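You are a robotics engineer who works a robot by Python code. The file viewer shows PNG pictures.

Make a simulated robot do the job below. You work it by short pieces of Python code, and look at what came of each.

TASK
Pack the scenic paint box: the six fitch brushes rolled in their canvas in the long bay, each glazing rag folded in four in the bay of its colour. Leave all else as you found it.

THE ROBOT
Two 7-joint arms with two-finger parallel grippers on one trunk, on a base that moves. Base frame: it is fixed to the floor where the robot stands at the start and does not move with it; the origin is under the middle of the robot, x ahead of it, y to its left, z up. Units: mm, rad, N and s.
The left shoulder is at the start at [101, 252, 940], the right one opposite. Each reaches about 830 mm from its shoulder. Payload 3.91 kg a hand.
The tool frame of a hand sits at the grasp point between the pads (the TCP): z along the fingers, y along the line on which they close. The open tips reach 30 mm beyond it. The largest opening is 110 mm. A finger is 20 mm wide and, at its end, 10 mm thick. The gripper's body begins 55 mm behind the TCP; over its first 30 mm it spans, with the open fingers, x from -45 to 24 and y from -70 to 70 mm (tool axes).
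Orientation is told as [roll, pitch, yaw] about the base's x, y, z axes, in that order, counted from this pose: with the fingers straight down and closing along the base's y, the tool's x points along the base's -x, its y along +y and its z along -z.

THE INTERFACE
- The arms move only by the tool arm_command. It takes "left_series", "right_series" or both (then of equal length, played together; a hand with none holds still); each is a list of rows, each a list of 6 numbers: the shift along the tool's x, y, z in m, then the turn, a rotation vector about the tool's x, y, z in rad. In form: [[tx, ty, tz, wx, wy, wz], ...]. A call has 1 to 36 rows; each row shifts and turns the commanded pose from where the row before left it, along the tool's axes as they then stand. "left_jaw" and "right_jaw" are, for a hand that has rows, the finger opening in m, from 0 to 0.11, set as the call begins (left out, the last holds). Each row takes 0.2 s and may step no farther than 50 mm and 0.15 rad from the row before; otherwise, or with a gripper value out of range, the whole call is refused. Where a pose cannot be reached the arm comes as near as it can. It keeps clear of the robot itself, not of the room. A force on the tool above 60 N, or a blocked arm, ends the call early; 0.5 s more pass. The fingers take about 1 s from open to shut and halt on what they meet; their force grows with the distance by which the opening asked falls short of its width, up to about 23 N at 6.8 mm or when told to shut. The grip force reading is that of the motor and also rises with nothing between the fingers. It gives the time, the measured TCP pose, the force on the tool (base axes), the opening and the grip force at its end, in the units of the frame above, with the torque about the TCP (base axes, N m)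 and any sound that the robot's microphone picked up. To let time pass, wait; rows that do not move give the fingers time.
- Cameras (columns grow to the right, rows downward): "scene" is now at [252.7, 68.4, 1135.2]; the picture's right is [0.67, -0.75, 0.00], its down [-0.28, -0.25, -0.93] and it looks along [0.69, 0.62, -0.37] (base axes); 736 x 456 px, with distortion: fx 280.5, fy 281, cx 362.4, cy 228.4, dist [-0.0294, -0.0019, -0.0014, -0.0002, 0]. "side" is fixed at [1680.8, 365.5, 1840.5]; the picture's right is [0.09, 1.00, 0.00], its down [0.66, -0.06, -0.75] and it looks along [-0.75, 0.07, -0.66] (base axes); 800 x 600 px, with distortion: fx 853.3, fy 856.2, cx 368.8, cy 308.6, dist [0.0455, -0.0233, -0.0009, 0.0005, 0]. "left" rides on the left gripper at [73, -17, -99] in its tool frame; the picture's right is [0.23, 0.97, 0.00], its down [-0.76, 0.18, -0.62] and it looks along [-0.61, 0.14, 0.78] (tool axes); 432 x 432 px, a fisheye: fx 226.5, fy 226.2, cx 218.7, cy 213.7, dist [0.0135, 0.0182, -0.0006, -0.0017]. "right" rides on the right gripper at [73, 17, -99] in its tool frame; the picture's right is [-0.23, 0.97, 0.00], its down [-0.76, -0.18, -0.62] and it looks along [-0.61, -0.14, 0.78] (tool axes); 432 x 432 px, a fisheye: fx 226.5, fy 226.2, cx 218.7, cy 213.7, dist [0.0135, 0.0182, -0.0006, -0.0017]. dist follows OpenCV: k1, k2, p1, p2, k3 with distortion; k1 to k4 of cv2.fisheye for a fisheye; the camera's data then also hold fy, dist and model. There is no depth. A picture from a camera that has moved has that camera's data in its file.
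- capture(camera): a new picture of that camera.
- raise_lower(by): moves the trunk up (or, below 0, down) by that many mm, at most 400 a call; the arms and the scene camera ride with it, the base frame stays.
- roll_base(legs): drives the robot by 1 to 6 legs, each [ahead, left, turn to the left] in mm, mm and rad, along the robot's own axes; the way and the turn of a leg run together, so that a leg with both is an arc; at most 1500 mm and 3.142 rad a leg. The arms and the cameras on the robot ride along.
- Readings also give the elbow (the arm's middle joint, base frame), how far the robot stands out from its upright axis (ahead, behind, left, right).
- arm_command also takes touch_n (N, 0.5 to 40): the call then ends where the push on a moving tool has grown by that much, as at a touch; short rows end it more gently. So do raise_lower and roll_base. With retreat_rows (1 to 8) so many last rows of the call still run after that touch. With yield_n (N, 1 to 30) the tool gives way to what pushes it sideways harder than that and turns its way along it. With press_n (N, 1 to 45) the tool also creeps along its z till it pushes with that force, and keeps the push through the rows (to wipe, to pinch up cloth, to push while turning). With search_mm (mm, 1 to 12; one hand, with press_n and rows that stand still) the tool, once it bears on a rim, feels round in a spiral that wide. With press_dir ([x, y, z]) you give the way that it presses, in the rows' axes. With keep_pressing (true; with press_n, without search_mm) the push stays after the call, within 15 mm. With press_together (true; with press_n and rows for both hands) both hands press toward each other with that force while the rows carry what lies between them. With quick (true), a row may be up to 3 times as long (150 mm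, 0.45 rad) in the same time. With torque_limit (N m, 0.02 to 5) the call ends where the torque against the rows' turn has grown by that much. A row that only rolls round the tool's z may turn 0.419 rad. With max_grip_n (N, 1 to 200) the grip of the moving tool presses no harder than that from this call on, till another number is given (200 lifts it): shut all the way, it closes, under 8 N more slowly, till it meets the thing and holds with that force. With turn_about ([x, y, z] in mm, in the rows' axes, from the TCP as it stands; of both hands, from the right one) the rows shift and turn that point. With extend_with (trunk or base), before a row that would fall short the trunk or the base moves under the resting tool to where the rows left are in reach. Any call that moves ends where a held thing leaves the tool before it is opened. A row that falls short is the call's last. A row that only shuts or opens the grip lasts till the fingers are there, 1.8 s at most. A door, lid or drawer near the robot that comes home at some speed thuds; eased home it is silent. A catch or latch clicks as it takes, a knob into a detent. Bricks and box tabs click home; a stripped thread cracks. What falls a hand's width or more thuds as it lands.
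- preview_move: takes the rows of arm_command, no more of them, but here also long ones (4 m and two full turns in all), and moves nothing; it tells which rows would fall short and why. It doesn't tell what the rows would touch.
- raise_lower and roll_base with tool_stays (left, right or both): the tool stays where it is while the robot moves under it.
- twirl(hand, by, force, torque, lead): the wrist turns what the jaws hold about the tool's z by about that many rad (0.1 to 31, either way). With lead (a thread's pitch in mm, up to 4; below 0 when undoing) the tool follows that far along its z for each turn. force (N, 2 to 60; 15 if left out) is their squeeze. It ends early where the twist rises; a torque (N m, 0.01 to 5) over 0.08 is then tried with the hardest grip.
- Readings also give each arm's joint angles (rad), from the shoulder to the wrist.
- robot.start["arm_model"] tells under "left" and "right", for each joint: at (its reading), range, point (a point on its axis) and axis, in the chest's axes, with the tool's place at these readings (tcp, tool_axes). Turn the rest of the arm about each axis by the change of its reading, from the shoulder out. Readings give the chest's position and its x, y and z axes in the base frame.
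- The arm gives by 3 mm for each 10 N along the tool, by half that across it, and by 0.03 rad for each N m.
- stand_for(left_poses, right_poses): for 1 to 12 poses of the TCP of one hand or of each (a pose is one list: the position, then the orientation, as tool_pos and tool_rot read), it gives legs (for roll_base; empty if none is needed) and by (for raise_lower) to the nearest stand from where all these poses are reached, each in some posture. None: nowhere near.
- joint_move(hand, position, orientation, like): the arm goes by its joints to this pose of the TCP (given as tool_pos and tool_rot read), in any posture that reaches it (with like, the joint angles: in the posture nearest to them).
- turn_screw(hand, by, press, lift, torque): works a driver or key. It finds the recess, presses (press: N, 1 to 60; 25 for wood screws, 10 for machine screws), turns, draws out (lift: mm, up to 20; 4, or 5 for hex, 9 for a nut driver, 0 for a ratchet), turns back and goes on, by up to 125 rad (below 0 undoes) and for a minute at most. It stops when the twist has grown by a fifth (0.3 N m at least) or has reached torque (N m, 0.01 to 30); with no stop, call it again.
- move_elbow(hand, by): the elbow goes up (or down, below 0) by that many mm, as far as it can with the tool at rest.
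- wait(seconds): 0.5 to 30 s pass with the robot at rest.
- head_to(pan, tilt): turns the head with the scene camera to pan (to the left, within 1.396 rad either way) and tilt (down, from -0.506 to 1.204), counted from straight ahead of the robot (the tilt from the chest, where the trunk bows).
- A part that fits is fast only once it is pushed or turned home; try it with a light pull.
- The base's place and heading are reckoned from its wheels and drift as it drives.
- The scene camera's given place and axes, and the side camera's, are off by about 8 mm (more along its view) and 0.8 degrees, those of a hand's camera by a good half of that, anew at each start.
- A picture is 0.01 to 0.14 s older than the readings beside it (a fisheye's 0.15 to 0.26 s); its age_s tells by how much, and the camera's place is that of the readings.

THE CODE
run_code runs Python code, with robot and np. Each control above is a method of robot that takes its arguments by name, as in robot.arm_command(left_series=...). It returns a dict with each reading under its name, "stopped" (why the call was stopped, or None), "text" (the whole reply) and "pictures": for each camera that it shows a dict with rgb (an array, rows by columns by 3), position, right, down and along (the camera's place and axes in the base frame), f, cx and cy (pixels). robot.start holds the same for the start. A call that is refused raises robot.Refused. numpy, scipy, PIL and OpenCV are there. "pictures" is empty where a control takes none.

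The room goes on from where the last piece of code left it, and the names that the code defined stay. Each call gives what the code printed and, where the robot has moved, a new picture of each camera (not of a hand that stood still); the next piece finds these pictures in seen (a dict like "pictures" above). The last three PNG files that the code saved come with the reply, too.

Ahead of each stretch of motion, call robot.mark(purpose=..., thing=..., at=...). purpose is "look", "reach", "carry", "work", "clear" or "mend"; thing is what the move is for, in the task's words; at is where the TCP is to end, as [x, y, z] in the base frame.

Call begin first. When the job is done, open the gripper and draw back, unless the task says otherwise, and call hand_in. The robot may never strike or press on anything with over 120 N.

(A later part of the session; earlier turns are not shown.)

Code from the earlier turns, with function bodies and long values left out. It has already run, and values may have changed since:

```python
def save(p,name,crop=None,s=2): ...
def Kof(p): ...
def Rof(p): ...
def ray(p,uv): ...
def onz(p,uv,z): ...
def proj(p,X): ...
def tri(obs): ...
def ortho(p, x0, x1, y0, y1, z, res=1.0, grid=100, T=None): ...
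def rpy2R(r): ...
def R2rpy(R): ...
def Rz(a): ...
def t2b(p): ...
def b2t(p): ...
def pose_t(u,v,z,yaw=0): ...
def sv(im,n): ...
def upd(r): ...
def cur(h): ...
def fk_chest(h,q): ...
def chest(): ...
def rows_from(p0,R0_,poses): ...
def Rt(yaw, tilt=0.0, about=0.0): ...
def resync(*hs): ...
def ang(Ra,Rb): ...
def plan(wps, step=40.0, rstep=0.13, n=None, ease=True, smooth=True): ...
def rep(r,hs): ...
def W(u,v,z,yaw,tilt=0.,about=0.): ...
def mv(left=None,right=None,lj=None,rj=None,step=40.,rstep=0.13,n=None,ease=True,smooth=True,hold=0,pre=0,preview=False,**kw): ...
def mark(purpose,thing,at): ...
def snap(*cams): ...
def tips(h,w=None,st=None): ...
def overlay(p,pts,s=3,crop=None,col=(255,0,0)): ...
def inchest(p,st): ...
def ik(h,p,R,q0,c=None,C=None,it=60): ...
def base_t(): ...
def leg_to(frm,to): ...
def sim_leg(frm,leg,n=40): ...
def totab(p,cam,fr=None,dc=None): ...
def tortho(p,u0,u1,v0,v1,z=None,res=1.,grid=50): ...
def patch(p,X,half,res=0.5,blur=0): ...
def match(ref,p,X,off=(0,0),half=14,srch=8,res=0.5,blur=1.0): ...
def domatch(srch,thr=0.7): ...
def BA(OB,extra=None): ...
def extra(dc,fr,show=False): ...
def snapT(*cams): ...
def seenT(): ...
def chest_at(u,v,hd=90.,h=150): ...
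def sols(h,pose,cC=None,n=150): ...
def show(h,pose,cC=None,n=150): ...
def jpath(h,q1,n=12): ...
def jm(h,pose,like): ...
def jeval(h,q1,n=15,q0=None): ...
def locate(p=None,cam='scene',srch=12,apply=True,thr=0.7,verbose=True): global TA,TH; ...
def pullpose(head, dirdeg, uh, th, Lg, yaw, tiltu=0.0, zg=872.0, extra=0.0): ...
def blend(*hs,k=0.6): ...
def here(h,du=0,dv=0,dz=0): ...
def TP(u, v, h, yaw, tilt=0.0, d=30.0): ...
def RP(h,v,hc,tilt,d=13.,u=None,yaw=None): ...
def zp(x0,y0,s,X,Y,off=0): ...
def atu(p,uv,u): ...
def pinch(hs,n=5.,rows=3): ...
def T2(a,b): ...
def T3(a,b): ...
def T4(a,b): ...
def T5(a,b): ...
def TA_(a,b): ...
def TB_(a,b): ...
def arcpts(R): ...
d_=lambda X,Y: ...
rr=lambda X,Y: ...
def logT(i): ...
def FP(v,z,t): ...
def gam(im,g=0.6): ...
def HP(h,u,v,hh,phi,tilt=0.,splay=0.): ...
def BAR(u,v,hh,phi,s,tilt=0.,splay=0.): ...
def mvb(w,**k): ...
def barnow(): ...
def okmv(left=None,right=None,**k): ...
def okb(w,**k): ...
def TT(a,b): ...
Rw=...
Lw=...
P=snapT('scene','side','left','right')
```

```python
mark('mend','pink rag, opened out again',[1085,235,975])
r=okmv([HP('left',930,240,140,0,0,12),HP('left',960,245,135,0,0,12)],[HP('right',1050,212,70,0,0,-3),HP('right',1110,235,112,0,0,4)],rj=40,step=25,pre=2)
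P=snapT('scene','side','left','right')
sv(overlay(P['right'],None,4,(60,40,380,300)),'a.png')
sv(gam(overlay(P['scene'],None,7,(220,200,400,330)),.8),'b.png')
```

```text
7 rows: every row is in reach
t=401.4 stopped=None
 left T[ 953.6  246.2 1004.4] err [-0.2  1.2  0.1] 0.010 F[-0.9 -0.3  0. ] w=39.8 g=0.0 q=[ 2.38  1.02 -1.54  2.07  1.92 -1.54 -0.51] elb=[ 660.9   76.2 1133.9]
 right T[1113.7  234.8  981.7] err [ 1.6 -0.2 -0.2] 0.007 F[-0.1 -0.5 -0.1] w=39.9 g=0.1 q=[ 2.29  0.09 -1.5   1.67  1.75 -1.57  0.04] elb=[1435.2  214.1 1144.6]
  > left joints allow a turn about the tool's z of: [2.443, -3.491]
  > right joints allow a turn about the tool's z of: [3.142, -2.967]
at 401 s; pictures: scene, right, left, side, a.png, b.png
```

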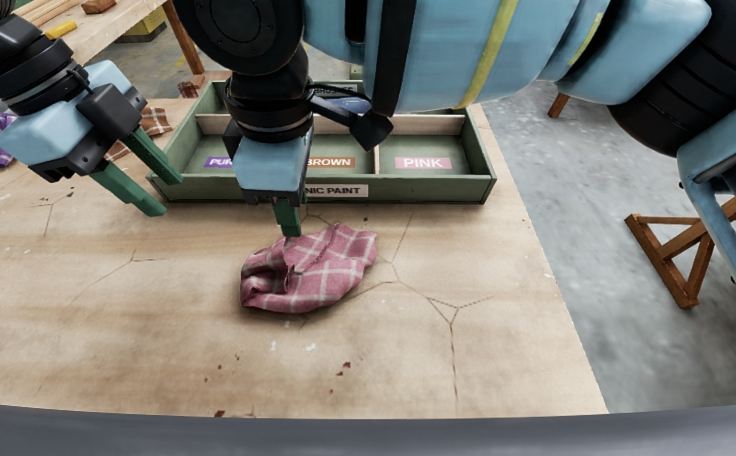

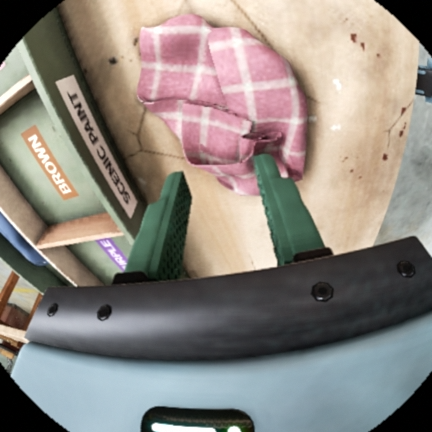

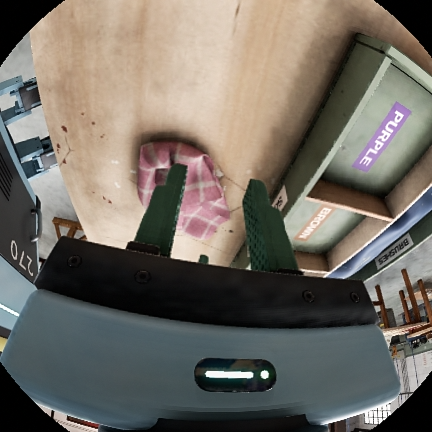

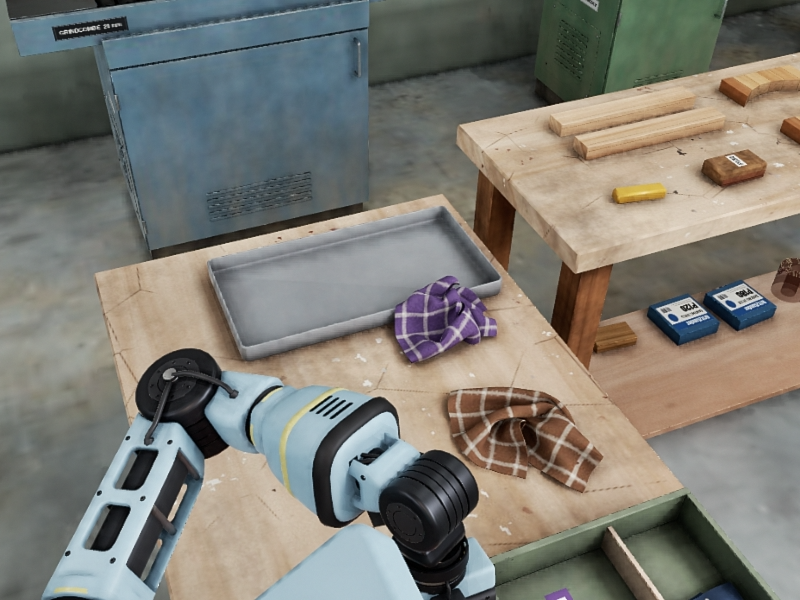

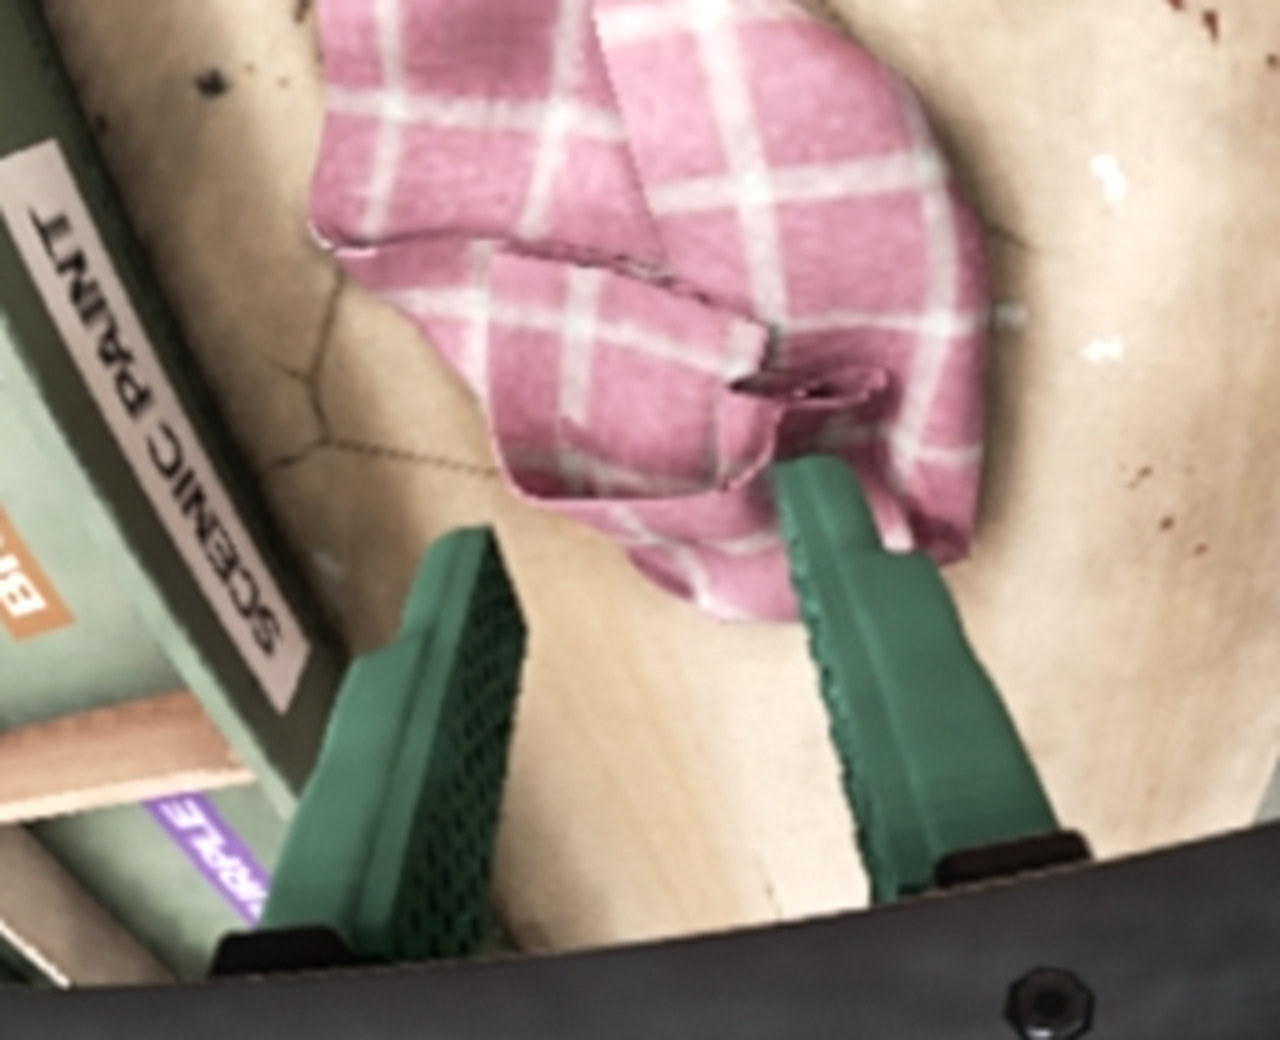

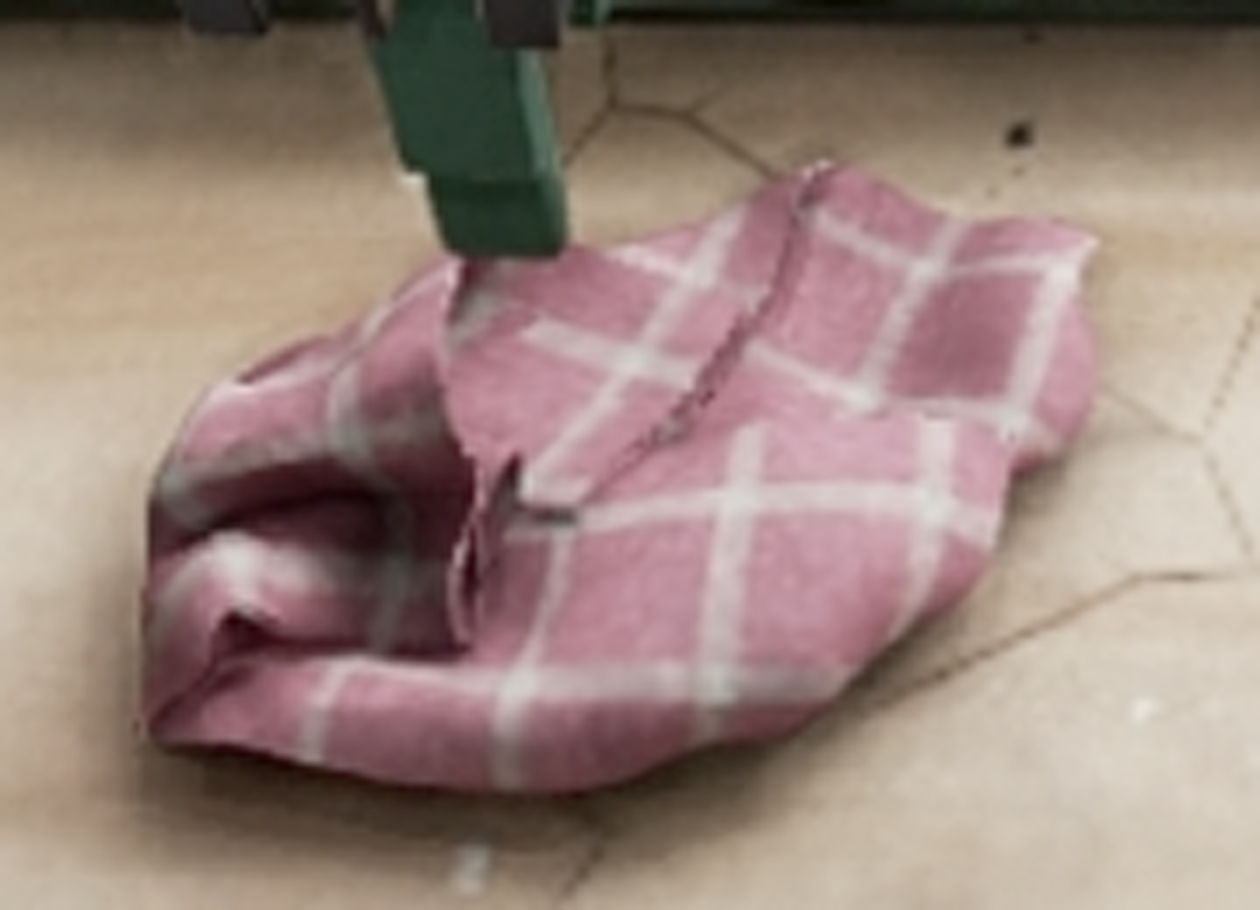

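```python
sv(gam(overlay(P['right'],None,6,(120,0,330,205)),1.2),'a.png')
sv(gam(overlay(P['left'],None,9,(125,125,245,250)),1.0),'b.png')
```

```text
at 401 s; pictures: a.png, b.png
```

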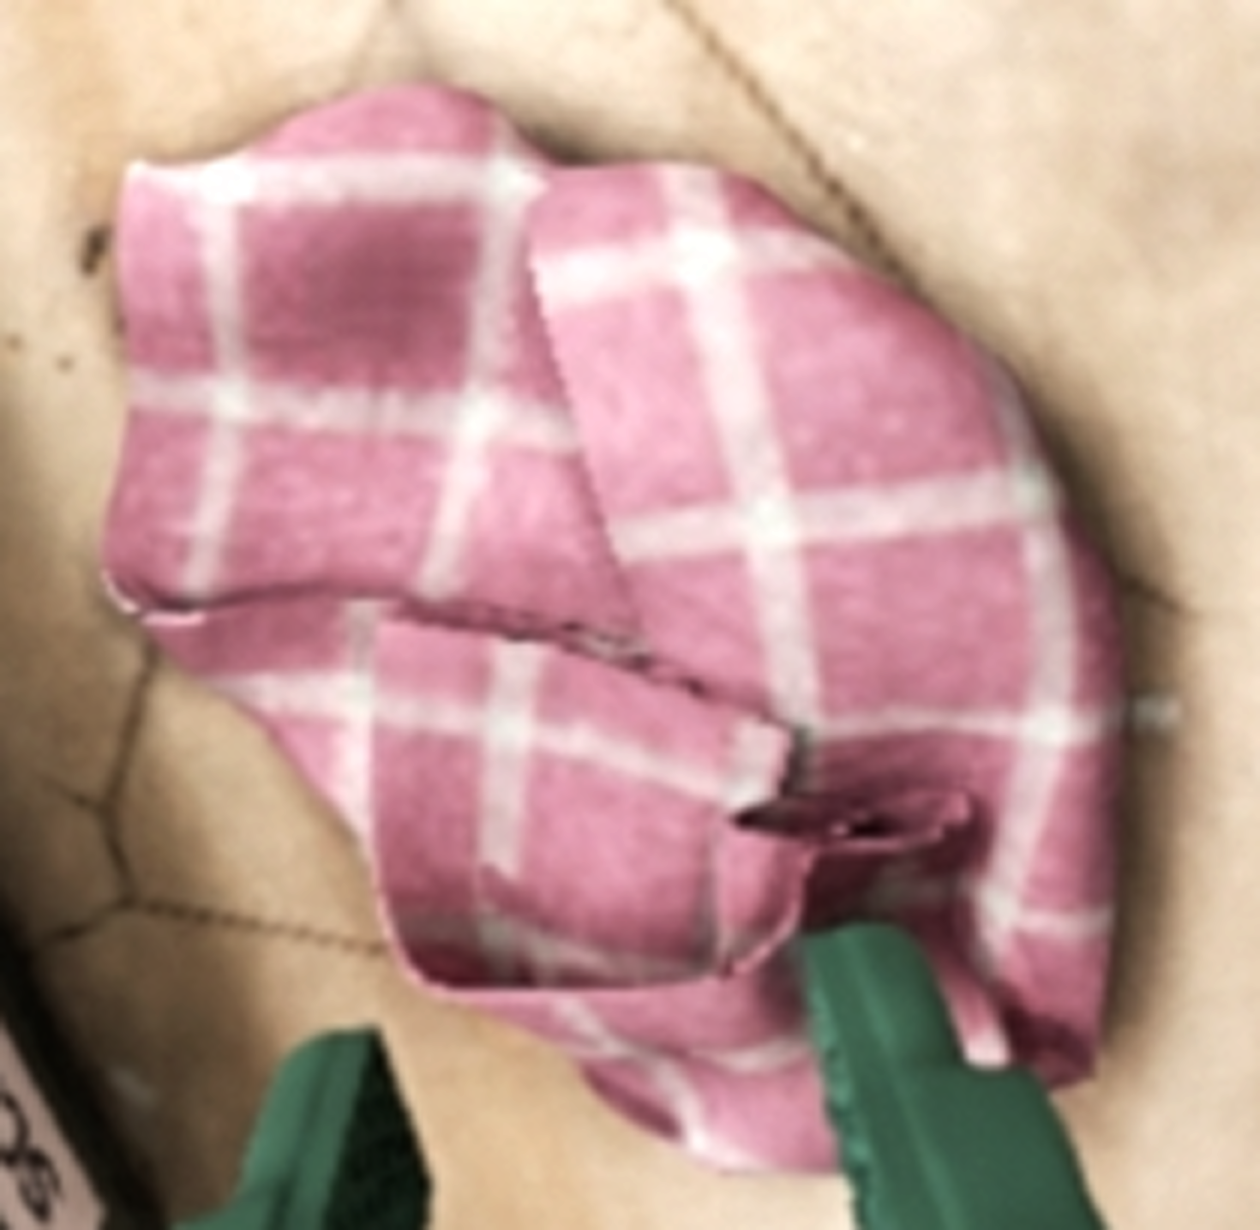

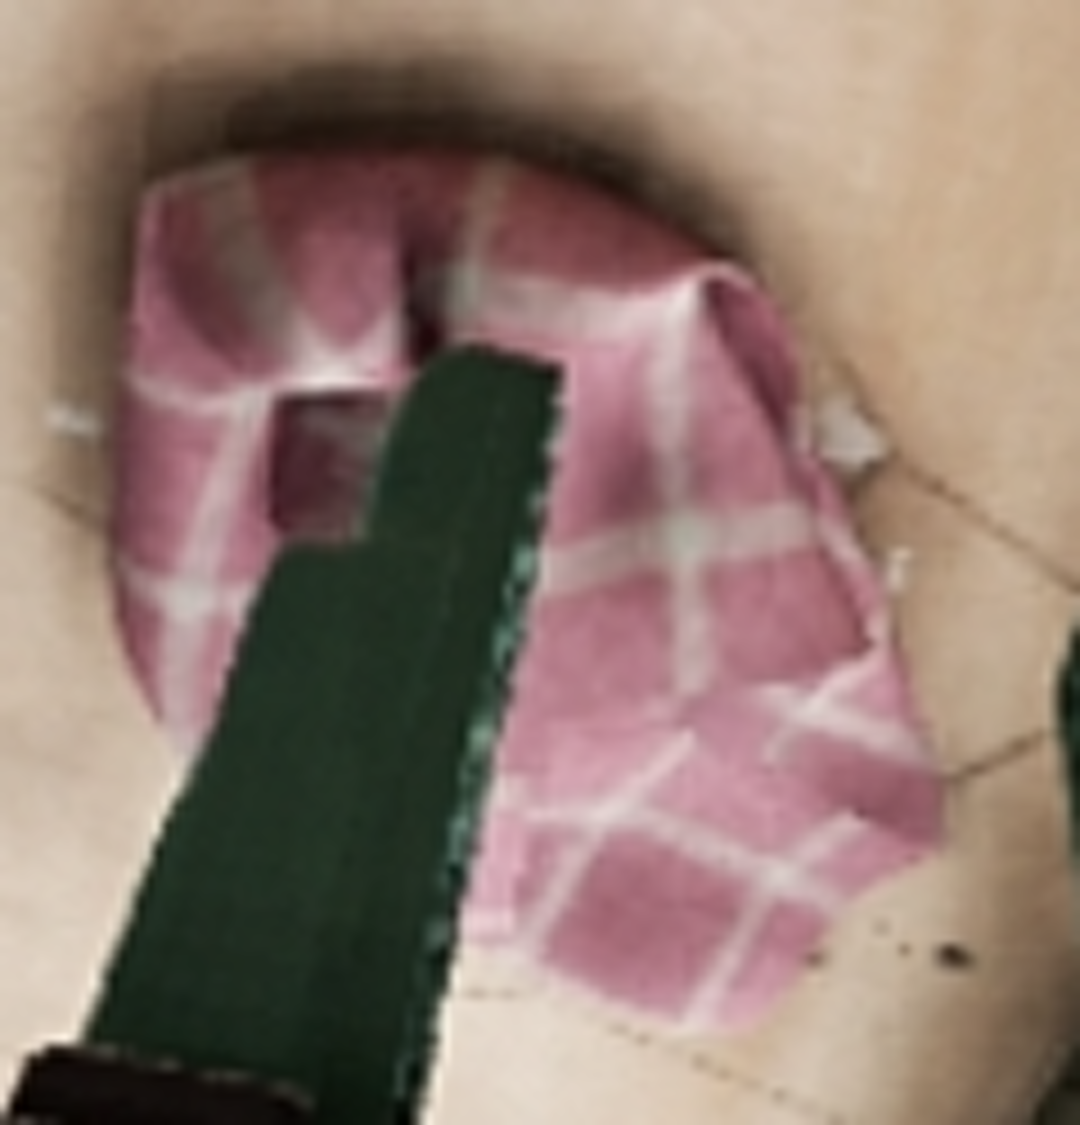

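```python
def TT(a,b): return tri([(P['scene'],zp(220,200,7,*a)),(P['right'],zp(120,0,6,*b))])
for n,a,b in[('A1 tip',(1098,243),(132,165)),('A1 x',(1058,272),(222,183)),('x2',(1018,420),(510,183)),('x3',(928,272),(232,402)),('x4',(872,402),(478,422)),('A2',(1008,445),(545,178)),('A2 x',(935,500),(705,255)),('nx',(735,500),(770,515)),('B1 x',(640,360),(512,735)),('fold',(825,162),(130,605)),('edge A bulge',(1098,360),(420,88))]:
    print(n,TT(a,b))
sv(tortho(P['right'],1010,1240,130,330,852,0.22,20),'a.png')
```

```text
A1 tip (array([1216.4,  278.2,  854. ]), [0.2, 0.2])
A1 x (array([1207.6,  264.9,  862.2]), [0.5, 0.5])
x2 (array([1197.5,  228.6,  860.1]), [0.8, 0.8])
x3 (array([1177.2,  278.6,  841.3]), [0.2, 0.2])
x4 (array([1164.5,  242.7,  843.3]), [1.6, 1.6])
A2 (array([1196.3,  223.9,  858.1]), [0.0, 0.0])
A2 x (array([1181.3,  206.1,  867.5]), [0.3, 0.3])
nx (array([1142.7,  204.7,  869.2]), [1.0, 1.0])
B1 x (array([1113.6,  249.9,  849.2]), [1.0, 1.0])
fold (array([1152.6,  301.3,  853.6]), [0.4, 0.4])
edge A bulge (array([1213.1,  236.1,  871.7]), [1.9, 1.9])
at 401 s; pictures: a.png
```

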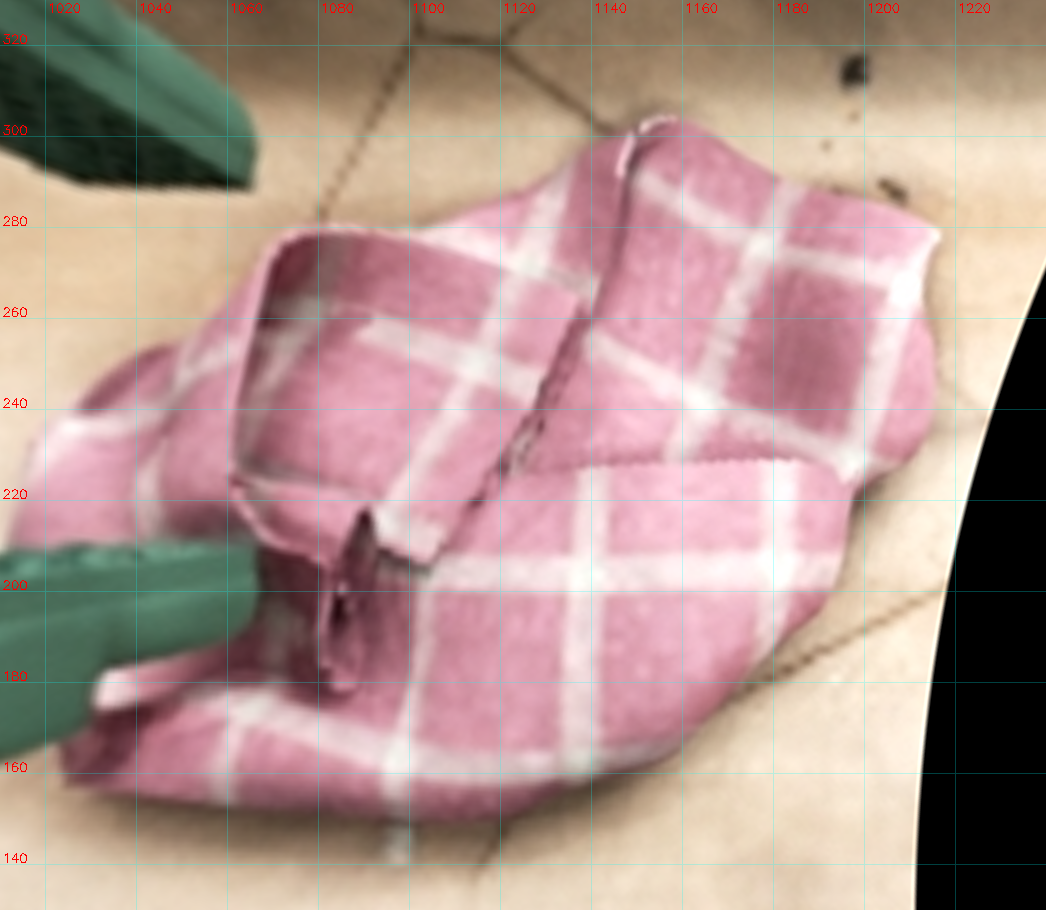

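```python
blend('left','right',k=0.8)
mark('mend','pink rag, by a corner',[1203,269,872])
r=okmv(None,[HP('right',1180,262,70,-45),HP('right',1203,269,32,-61)],rj=44,step=25)
P=snapT('scene','right')
sv(overlay(P['right'],[[1203,269,845],[1216.4,278.2,854.]],3,(40,30,400,300)),'a.png')
```

```text
10 rows: every row is in reach
t=403.7 stopped=None
 right T[1201.5  271.2  903.6] err [-1.5  2.2  1.6] 0.008 F[ 1.2 -0.9  0.2] w=43.9 g=0.0 q=[ 2.23  0.3  -1.68  1.78  1.67 -1.47  0.96] elb=[1505.2  207.7 1119.4]
  > right joints allow a turn about the tool's z of: [2.094, -3.84]
at 404 s; pictures: scene, right, side, a.png
```

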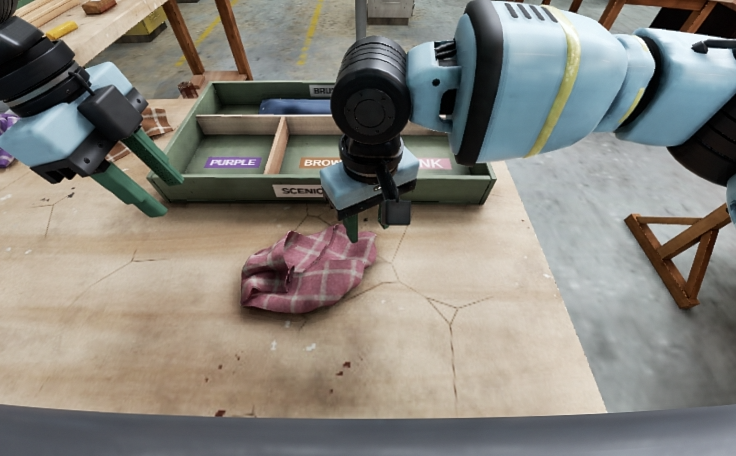

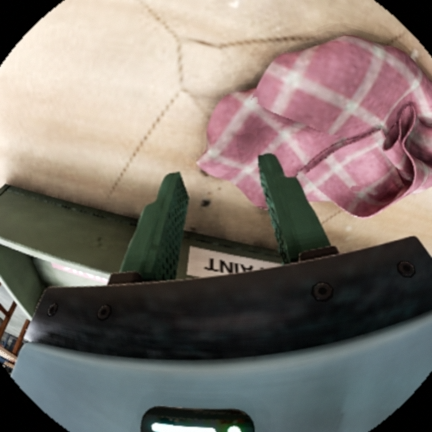

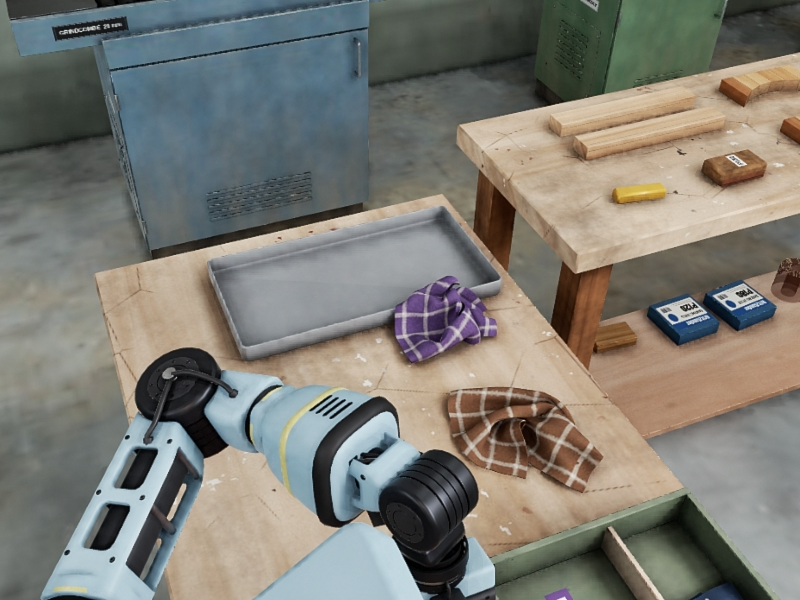

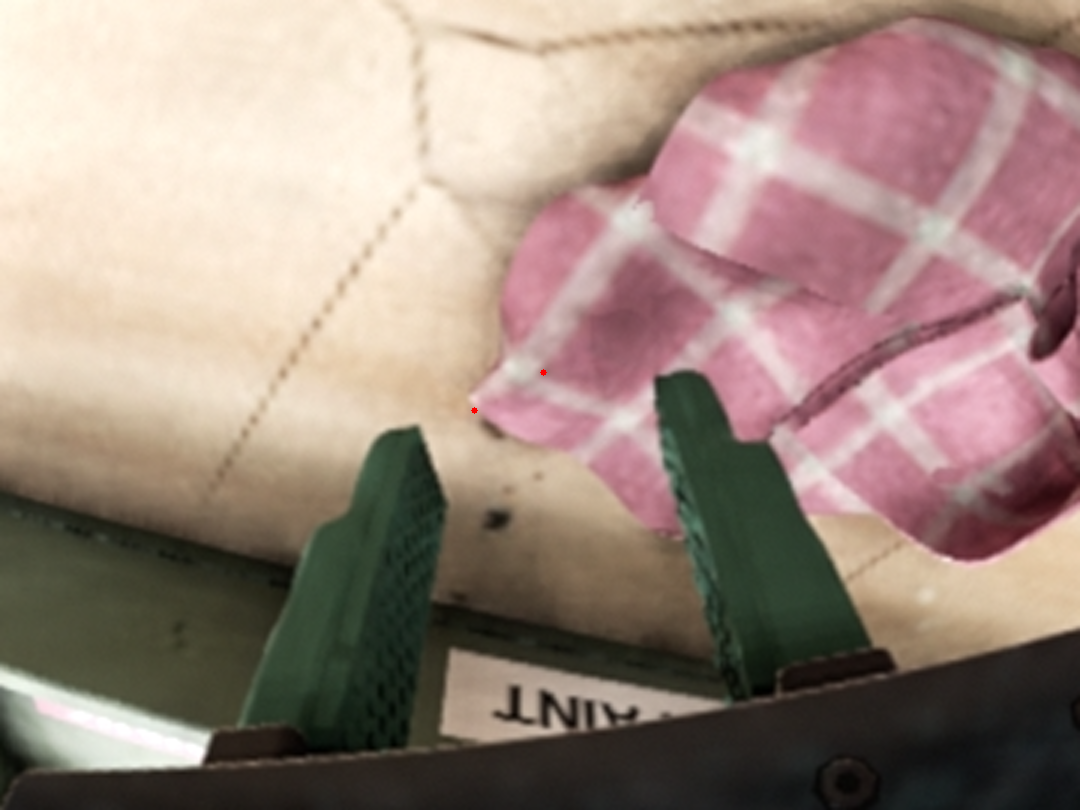

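```python
blend('right',k=0.8)
r=okmv(None,[HP('right',1203,270,3,-61)],step=11)
r=pinch(['right'],5)
P=snapT('scene','right')
sv(overlay(P['right'],None,3,(40,30,400,300)),'a.png')
```

```text
4 rows: every row is in reach
t=404.7 stopped=None
 right T[1201.2  269.6  872.4] err [-1.8 -0.4 -0.6] 0.007 F[-1.1  0.2 -0.6] w=43.9 g=0.1 q=[ 2.18  0.29 -1.72  1.78  1.61 -1.44  0.98] elb=[1502.9  213.1 1104.5]
  > right joints allow a turn about the tool's z of: [2.443, -3.84]
t=405.5 stopped=None
 right T[1201.5  269.5  871.2] err [-1.5 -0.5 -1.8] 0.006 F[ 1.5 -0.   7.6] w=43.8 g=0.1 q=[ 2.18  0.29 -1.72  1.78  1.6  -1.44  0.98] elb=[1499.5  216.  1102.5]
  > right joints allow a turn about the tool's z of: [2.094, -3.84]
  resync right
t=407.1 stopped=None
 right T[1200.8  269.1  871.2] err [-0.6 -0.3  0. ] 0.005 F[-1.2 -0.8  3.7] w=13.0 g=21.2 q=[ 2.17  0.29 -1.71  1.78  1.61 -1.44  0.98] elb=[1501.9  211.5 1102.1]
  > right joints allow a turn about the tool's z of: [2.094, -3.84]
  resync right
at 407 s; pictures: scene, right, side, a.png
```

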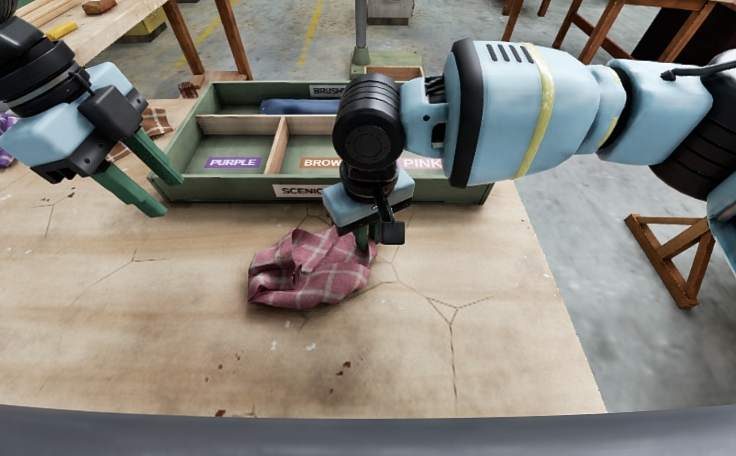

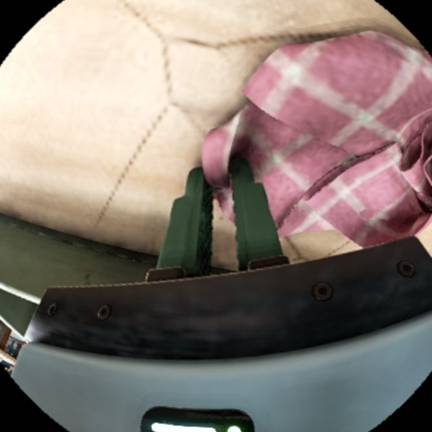

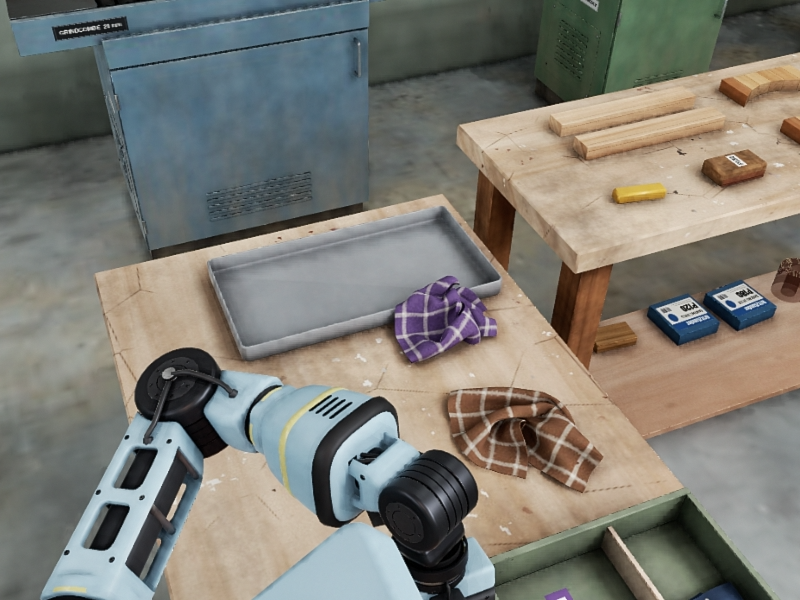

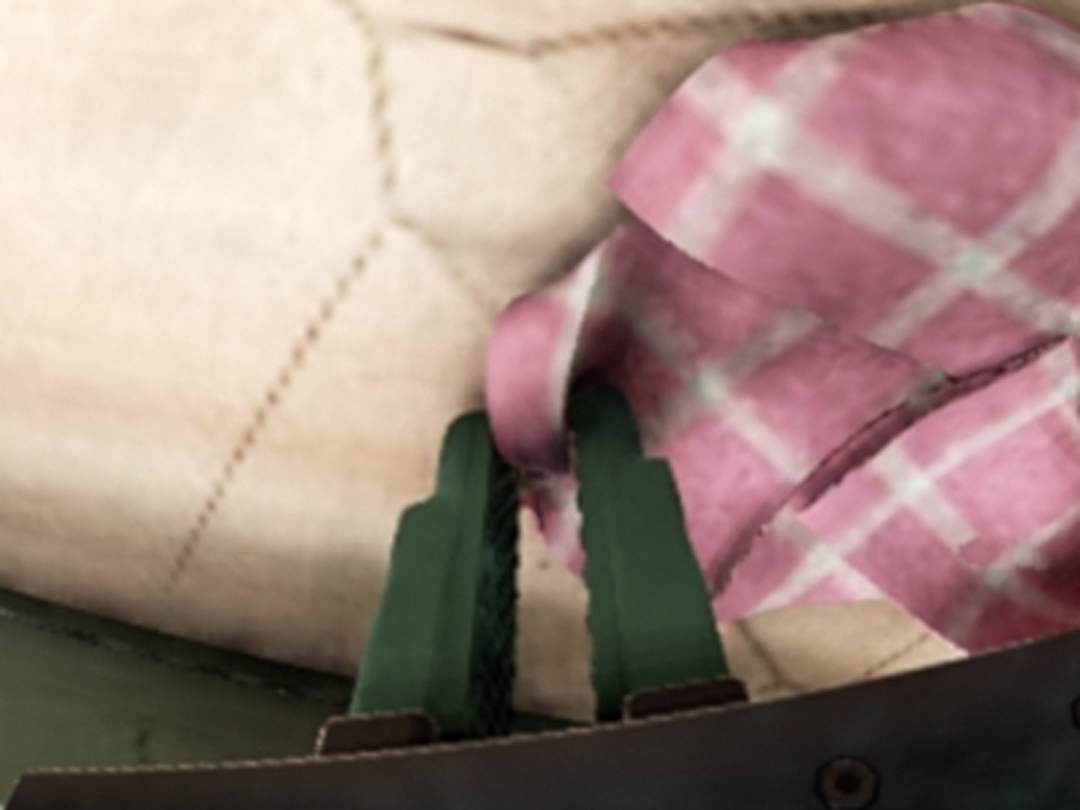

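```python
Rw=[HP('right',1215,268,70,-58,0,2),HP('right',1250,262,220,-35,0,18),HP('right',1290,255,385,-10,0,42)]
mark('mend','pink rag, by a corner',[1310,252,1247])
r=okmv(None,Rw,step=35)
P=snapT('scene','side','left','right')
sv(overlay(P['scene'],None,3,(330,0,650,330)),'a.png')
```

```text
13 rows: every row is in reach
t=410.2 stopped=None
 right T[1309.7  253.6 1246. ] err [-0.1  2.1 -1.3] 0.006 F[-0.8 -0.4 -0.6] w=12.5 g=21.1 q=[ 2.43  0.75 -1.01  1.74  2.14 -1.53 -0.12] elb=[1642.8  131.3 1179.6]
  > right joints allow a turn about the tool's z of: [3.316, -2.967]
at 411 s; pictures: scene, right, side, a.png
```

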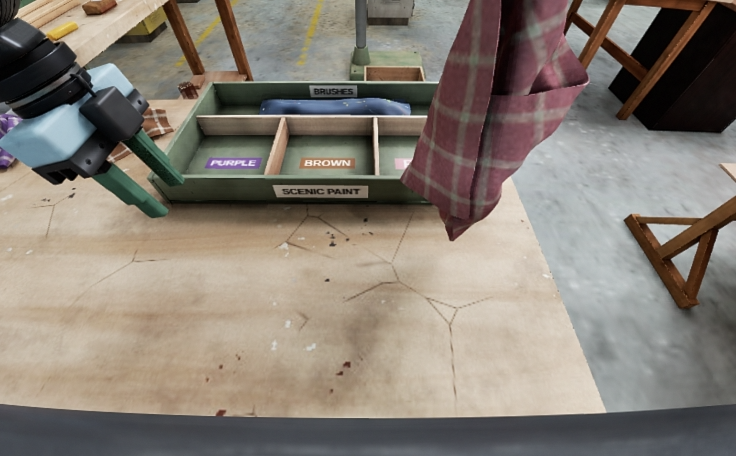

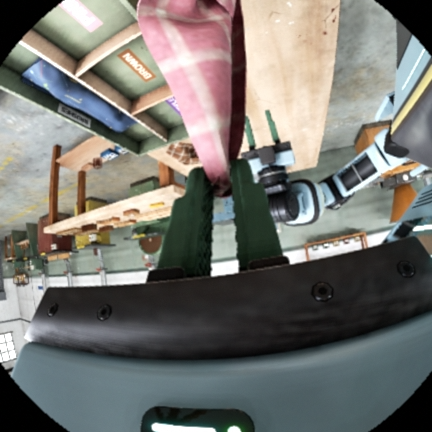

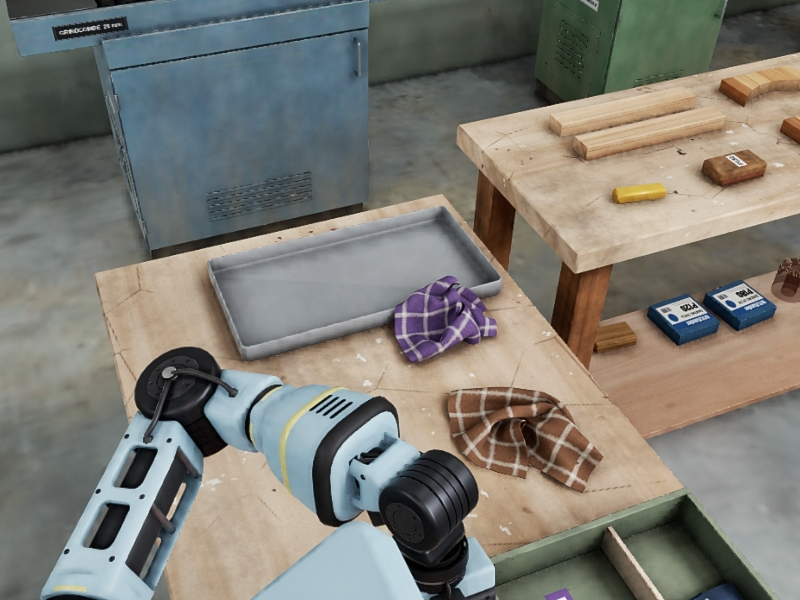

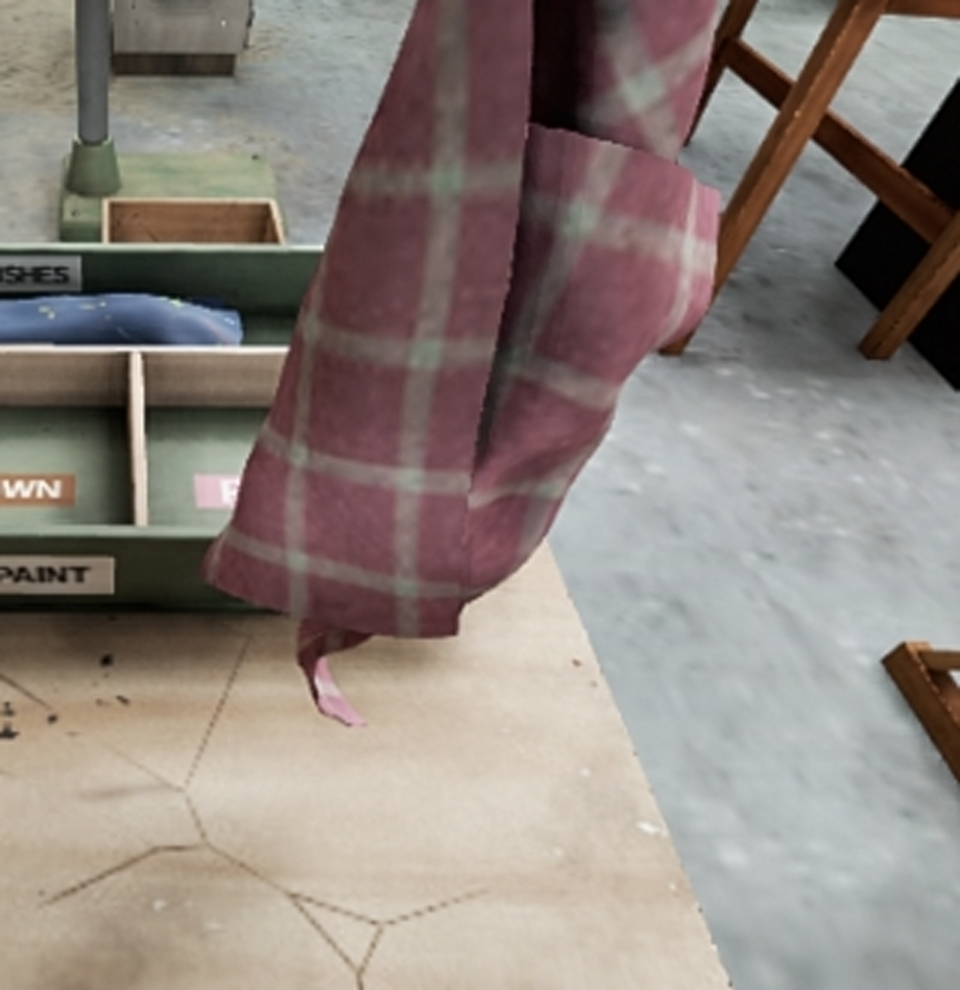

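```python
P=snapT('scene','left','right')
sv(gam(overlay(P['scene'],None,4,(380,0,610,260)),.75),'a.png')
sv(np.hstack([gam(overlay(P['left'],None,2.5,(60,100,340,300)),.9),gam(overlay(P['right'],None,2.5,(60,0,340,200)),.9)]),'b.png')
```

```text
at 414 s; pictures: a.png, b.png
```

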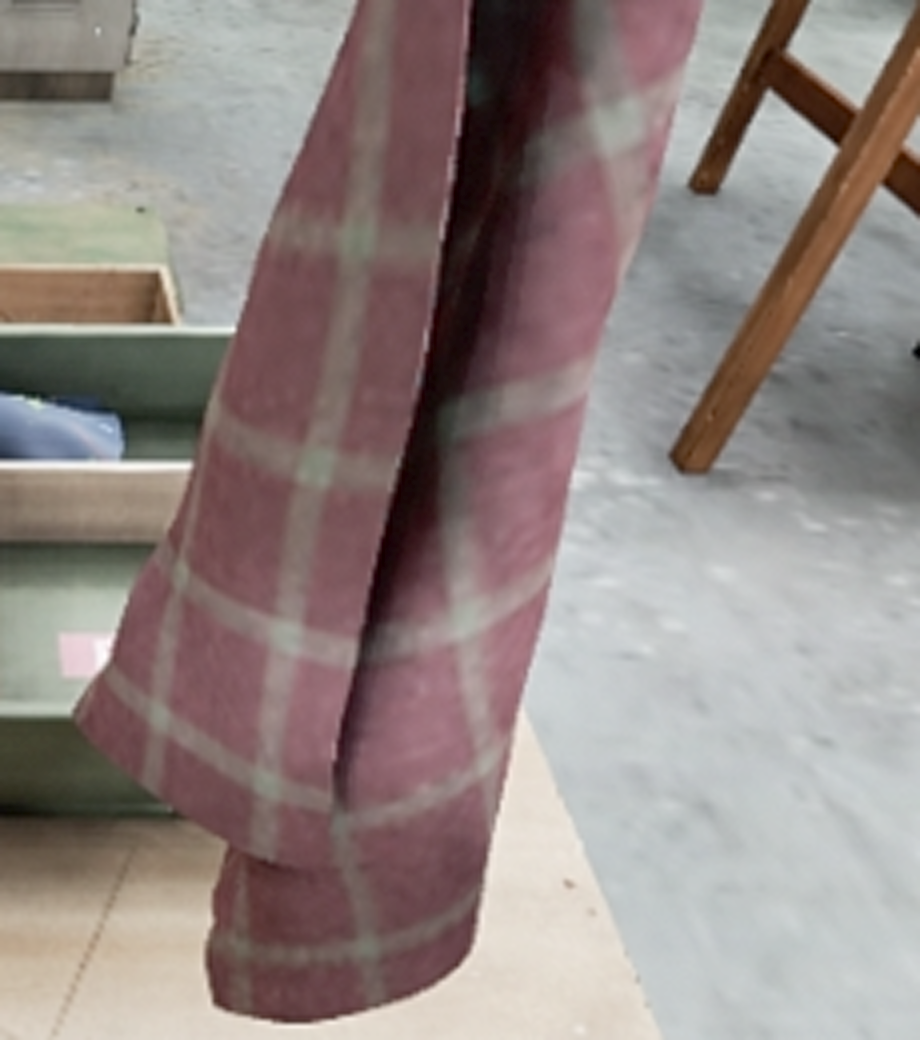

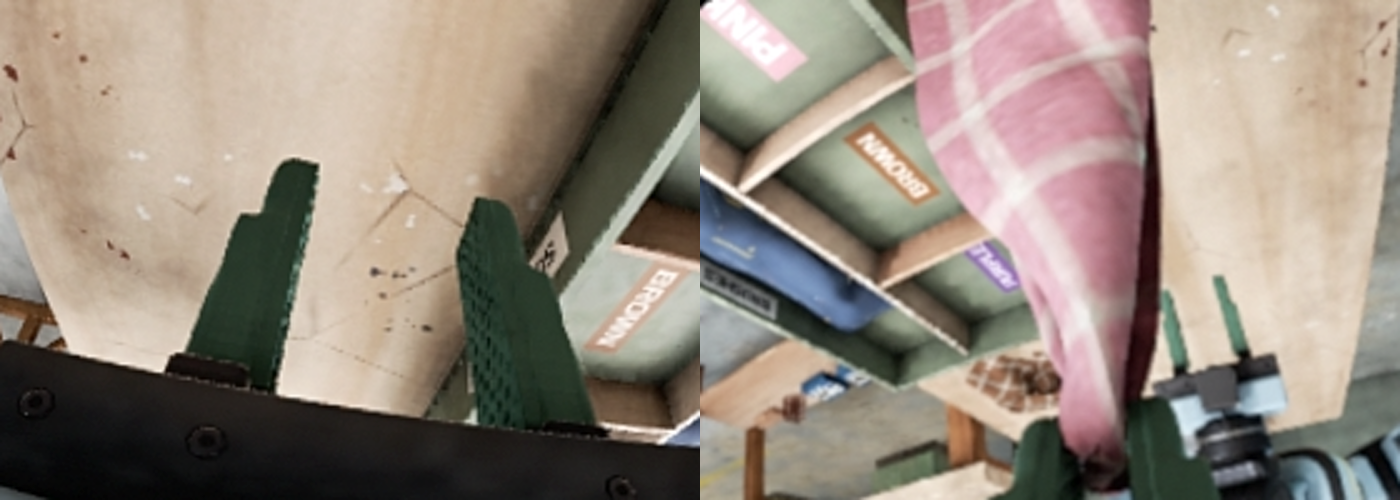

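```python
blend('right',k=0.7)
Rw=[HP('right',1270,245,375,-50,-25,25),HP('right',1215,225,335,-92,-36,3),HP('right',1130,212,278,-95,-36,0)]
Lw=[HP('left',920,235,135,0,0,16),HP('left',880,215,130,0,0,22),HP('left',860,200,125,0,0,28)]
mark('mend','pink rag, by a corner',[1147,210,1142])
r=okmv(Lw,Rw,step=25,rstep=0.11)
P=snapT('scene','side','left','right')
sv(gam(overlay(P['scene'],None,3,(180,40,500,340)),.8),'a.png')
```

```text
19 rows: every row is in reach
t=418.0 stopped=None
 left T[845.6 199.4 992.7] err [-0.3 -0.6  1.2] 0.008 F[ 0.3 -0.3 -0.4] w=39.8 g=0.1 q=[ 2.26  1.48 -1.48  2.11  2.09 -1.48 -0.92] elb=[ 604.   -61.  1095.4]
 right T[1147.4  212.  1140.9] err [-0.1  1.5 -1.4] 0.007 F[-0.4  1.3  0.1] w=12.4 g=21.5 q=[ 2.57  0.46 -1.43  1.91  2.05 -1.12  1.63] elb=[1555.5  161.7 1227.8]
  > left joints allow a turn about the tool's z of: [2.094, -3.84]
  > right joints allow a turn about the tool's z of: [1.571, -4.712]
at 418 s; pictures: scene, right, left, side, a.png
```

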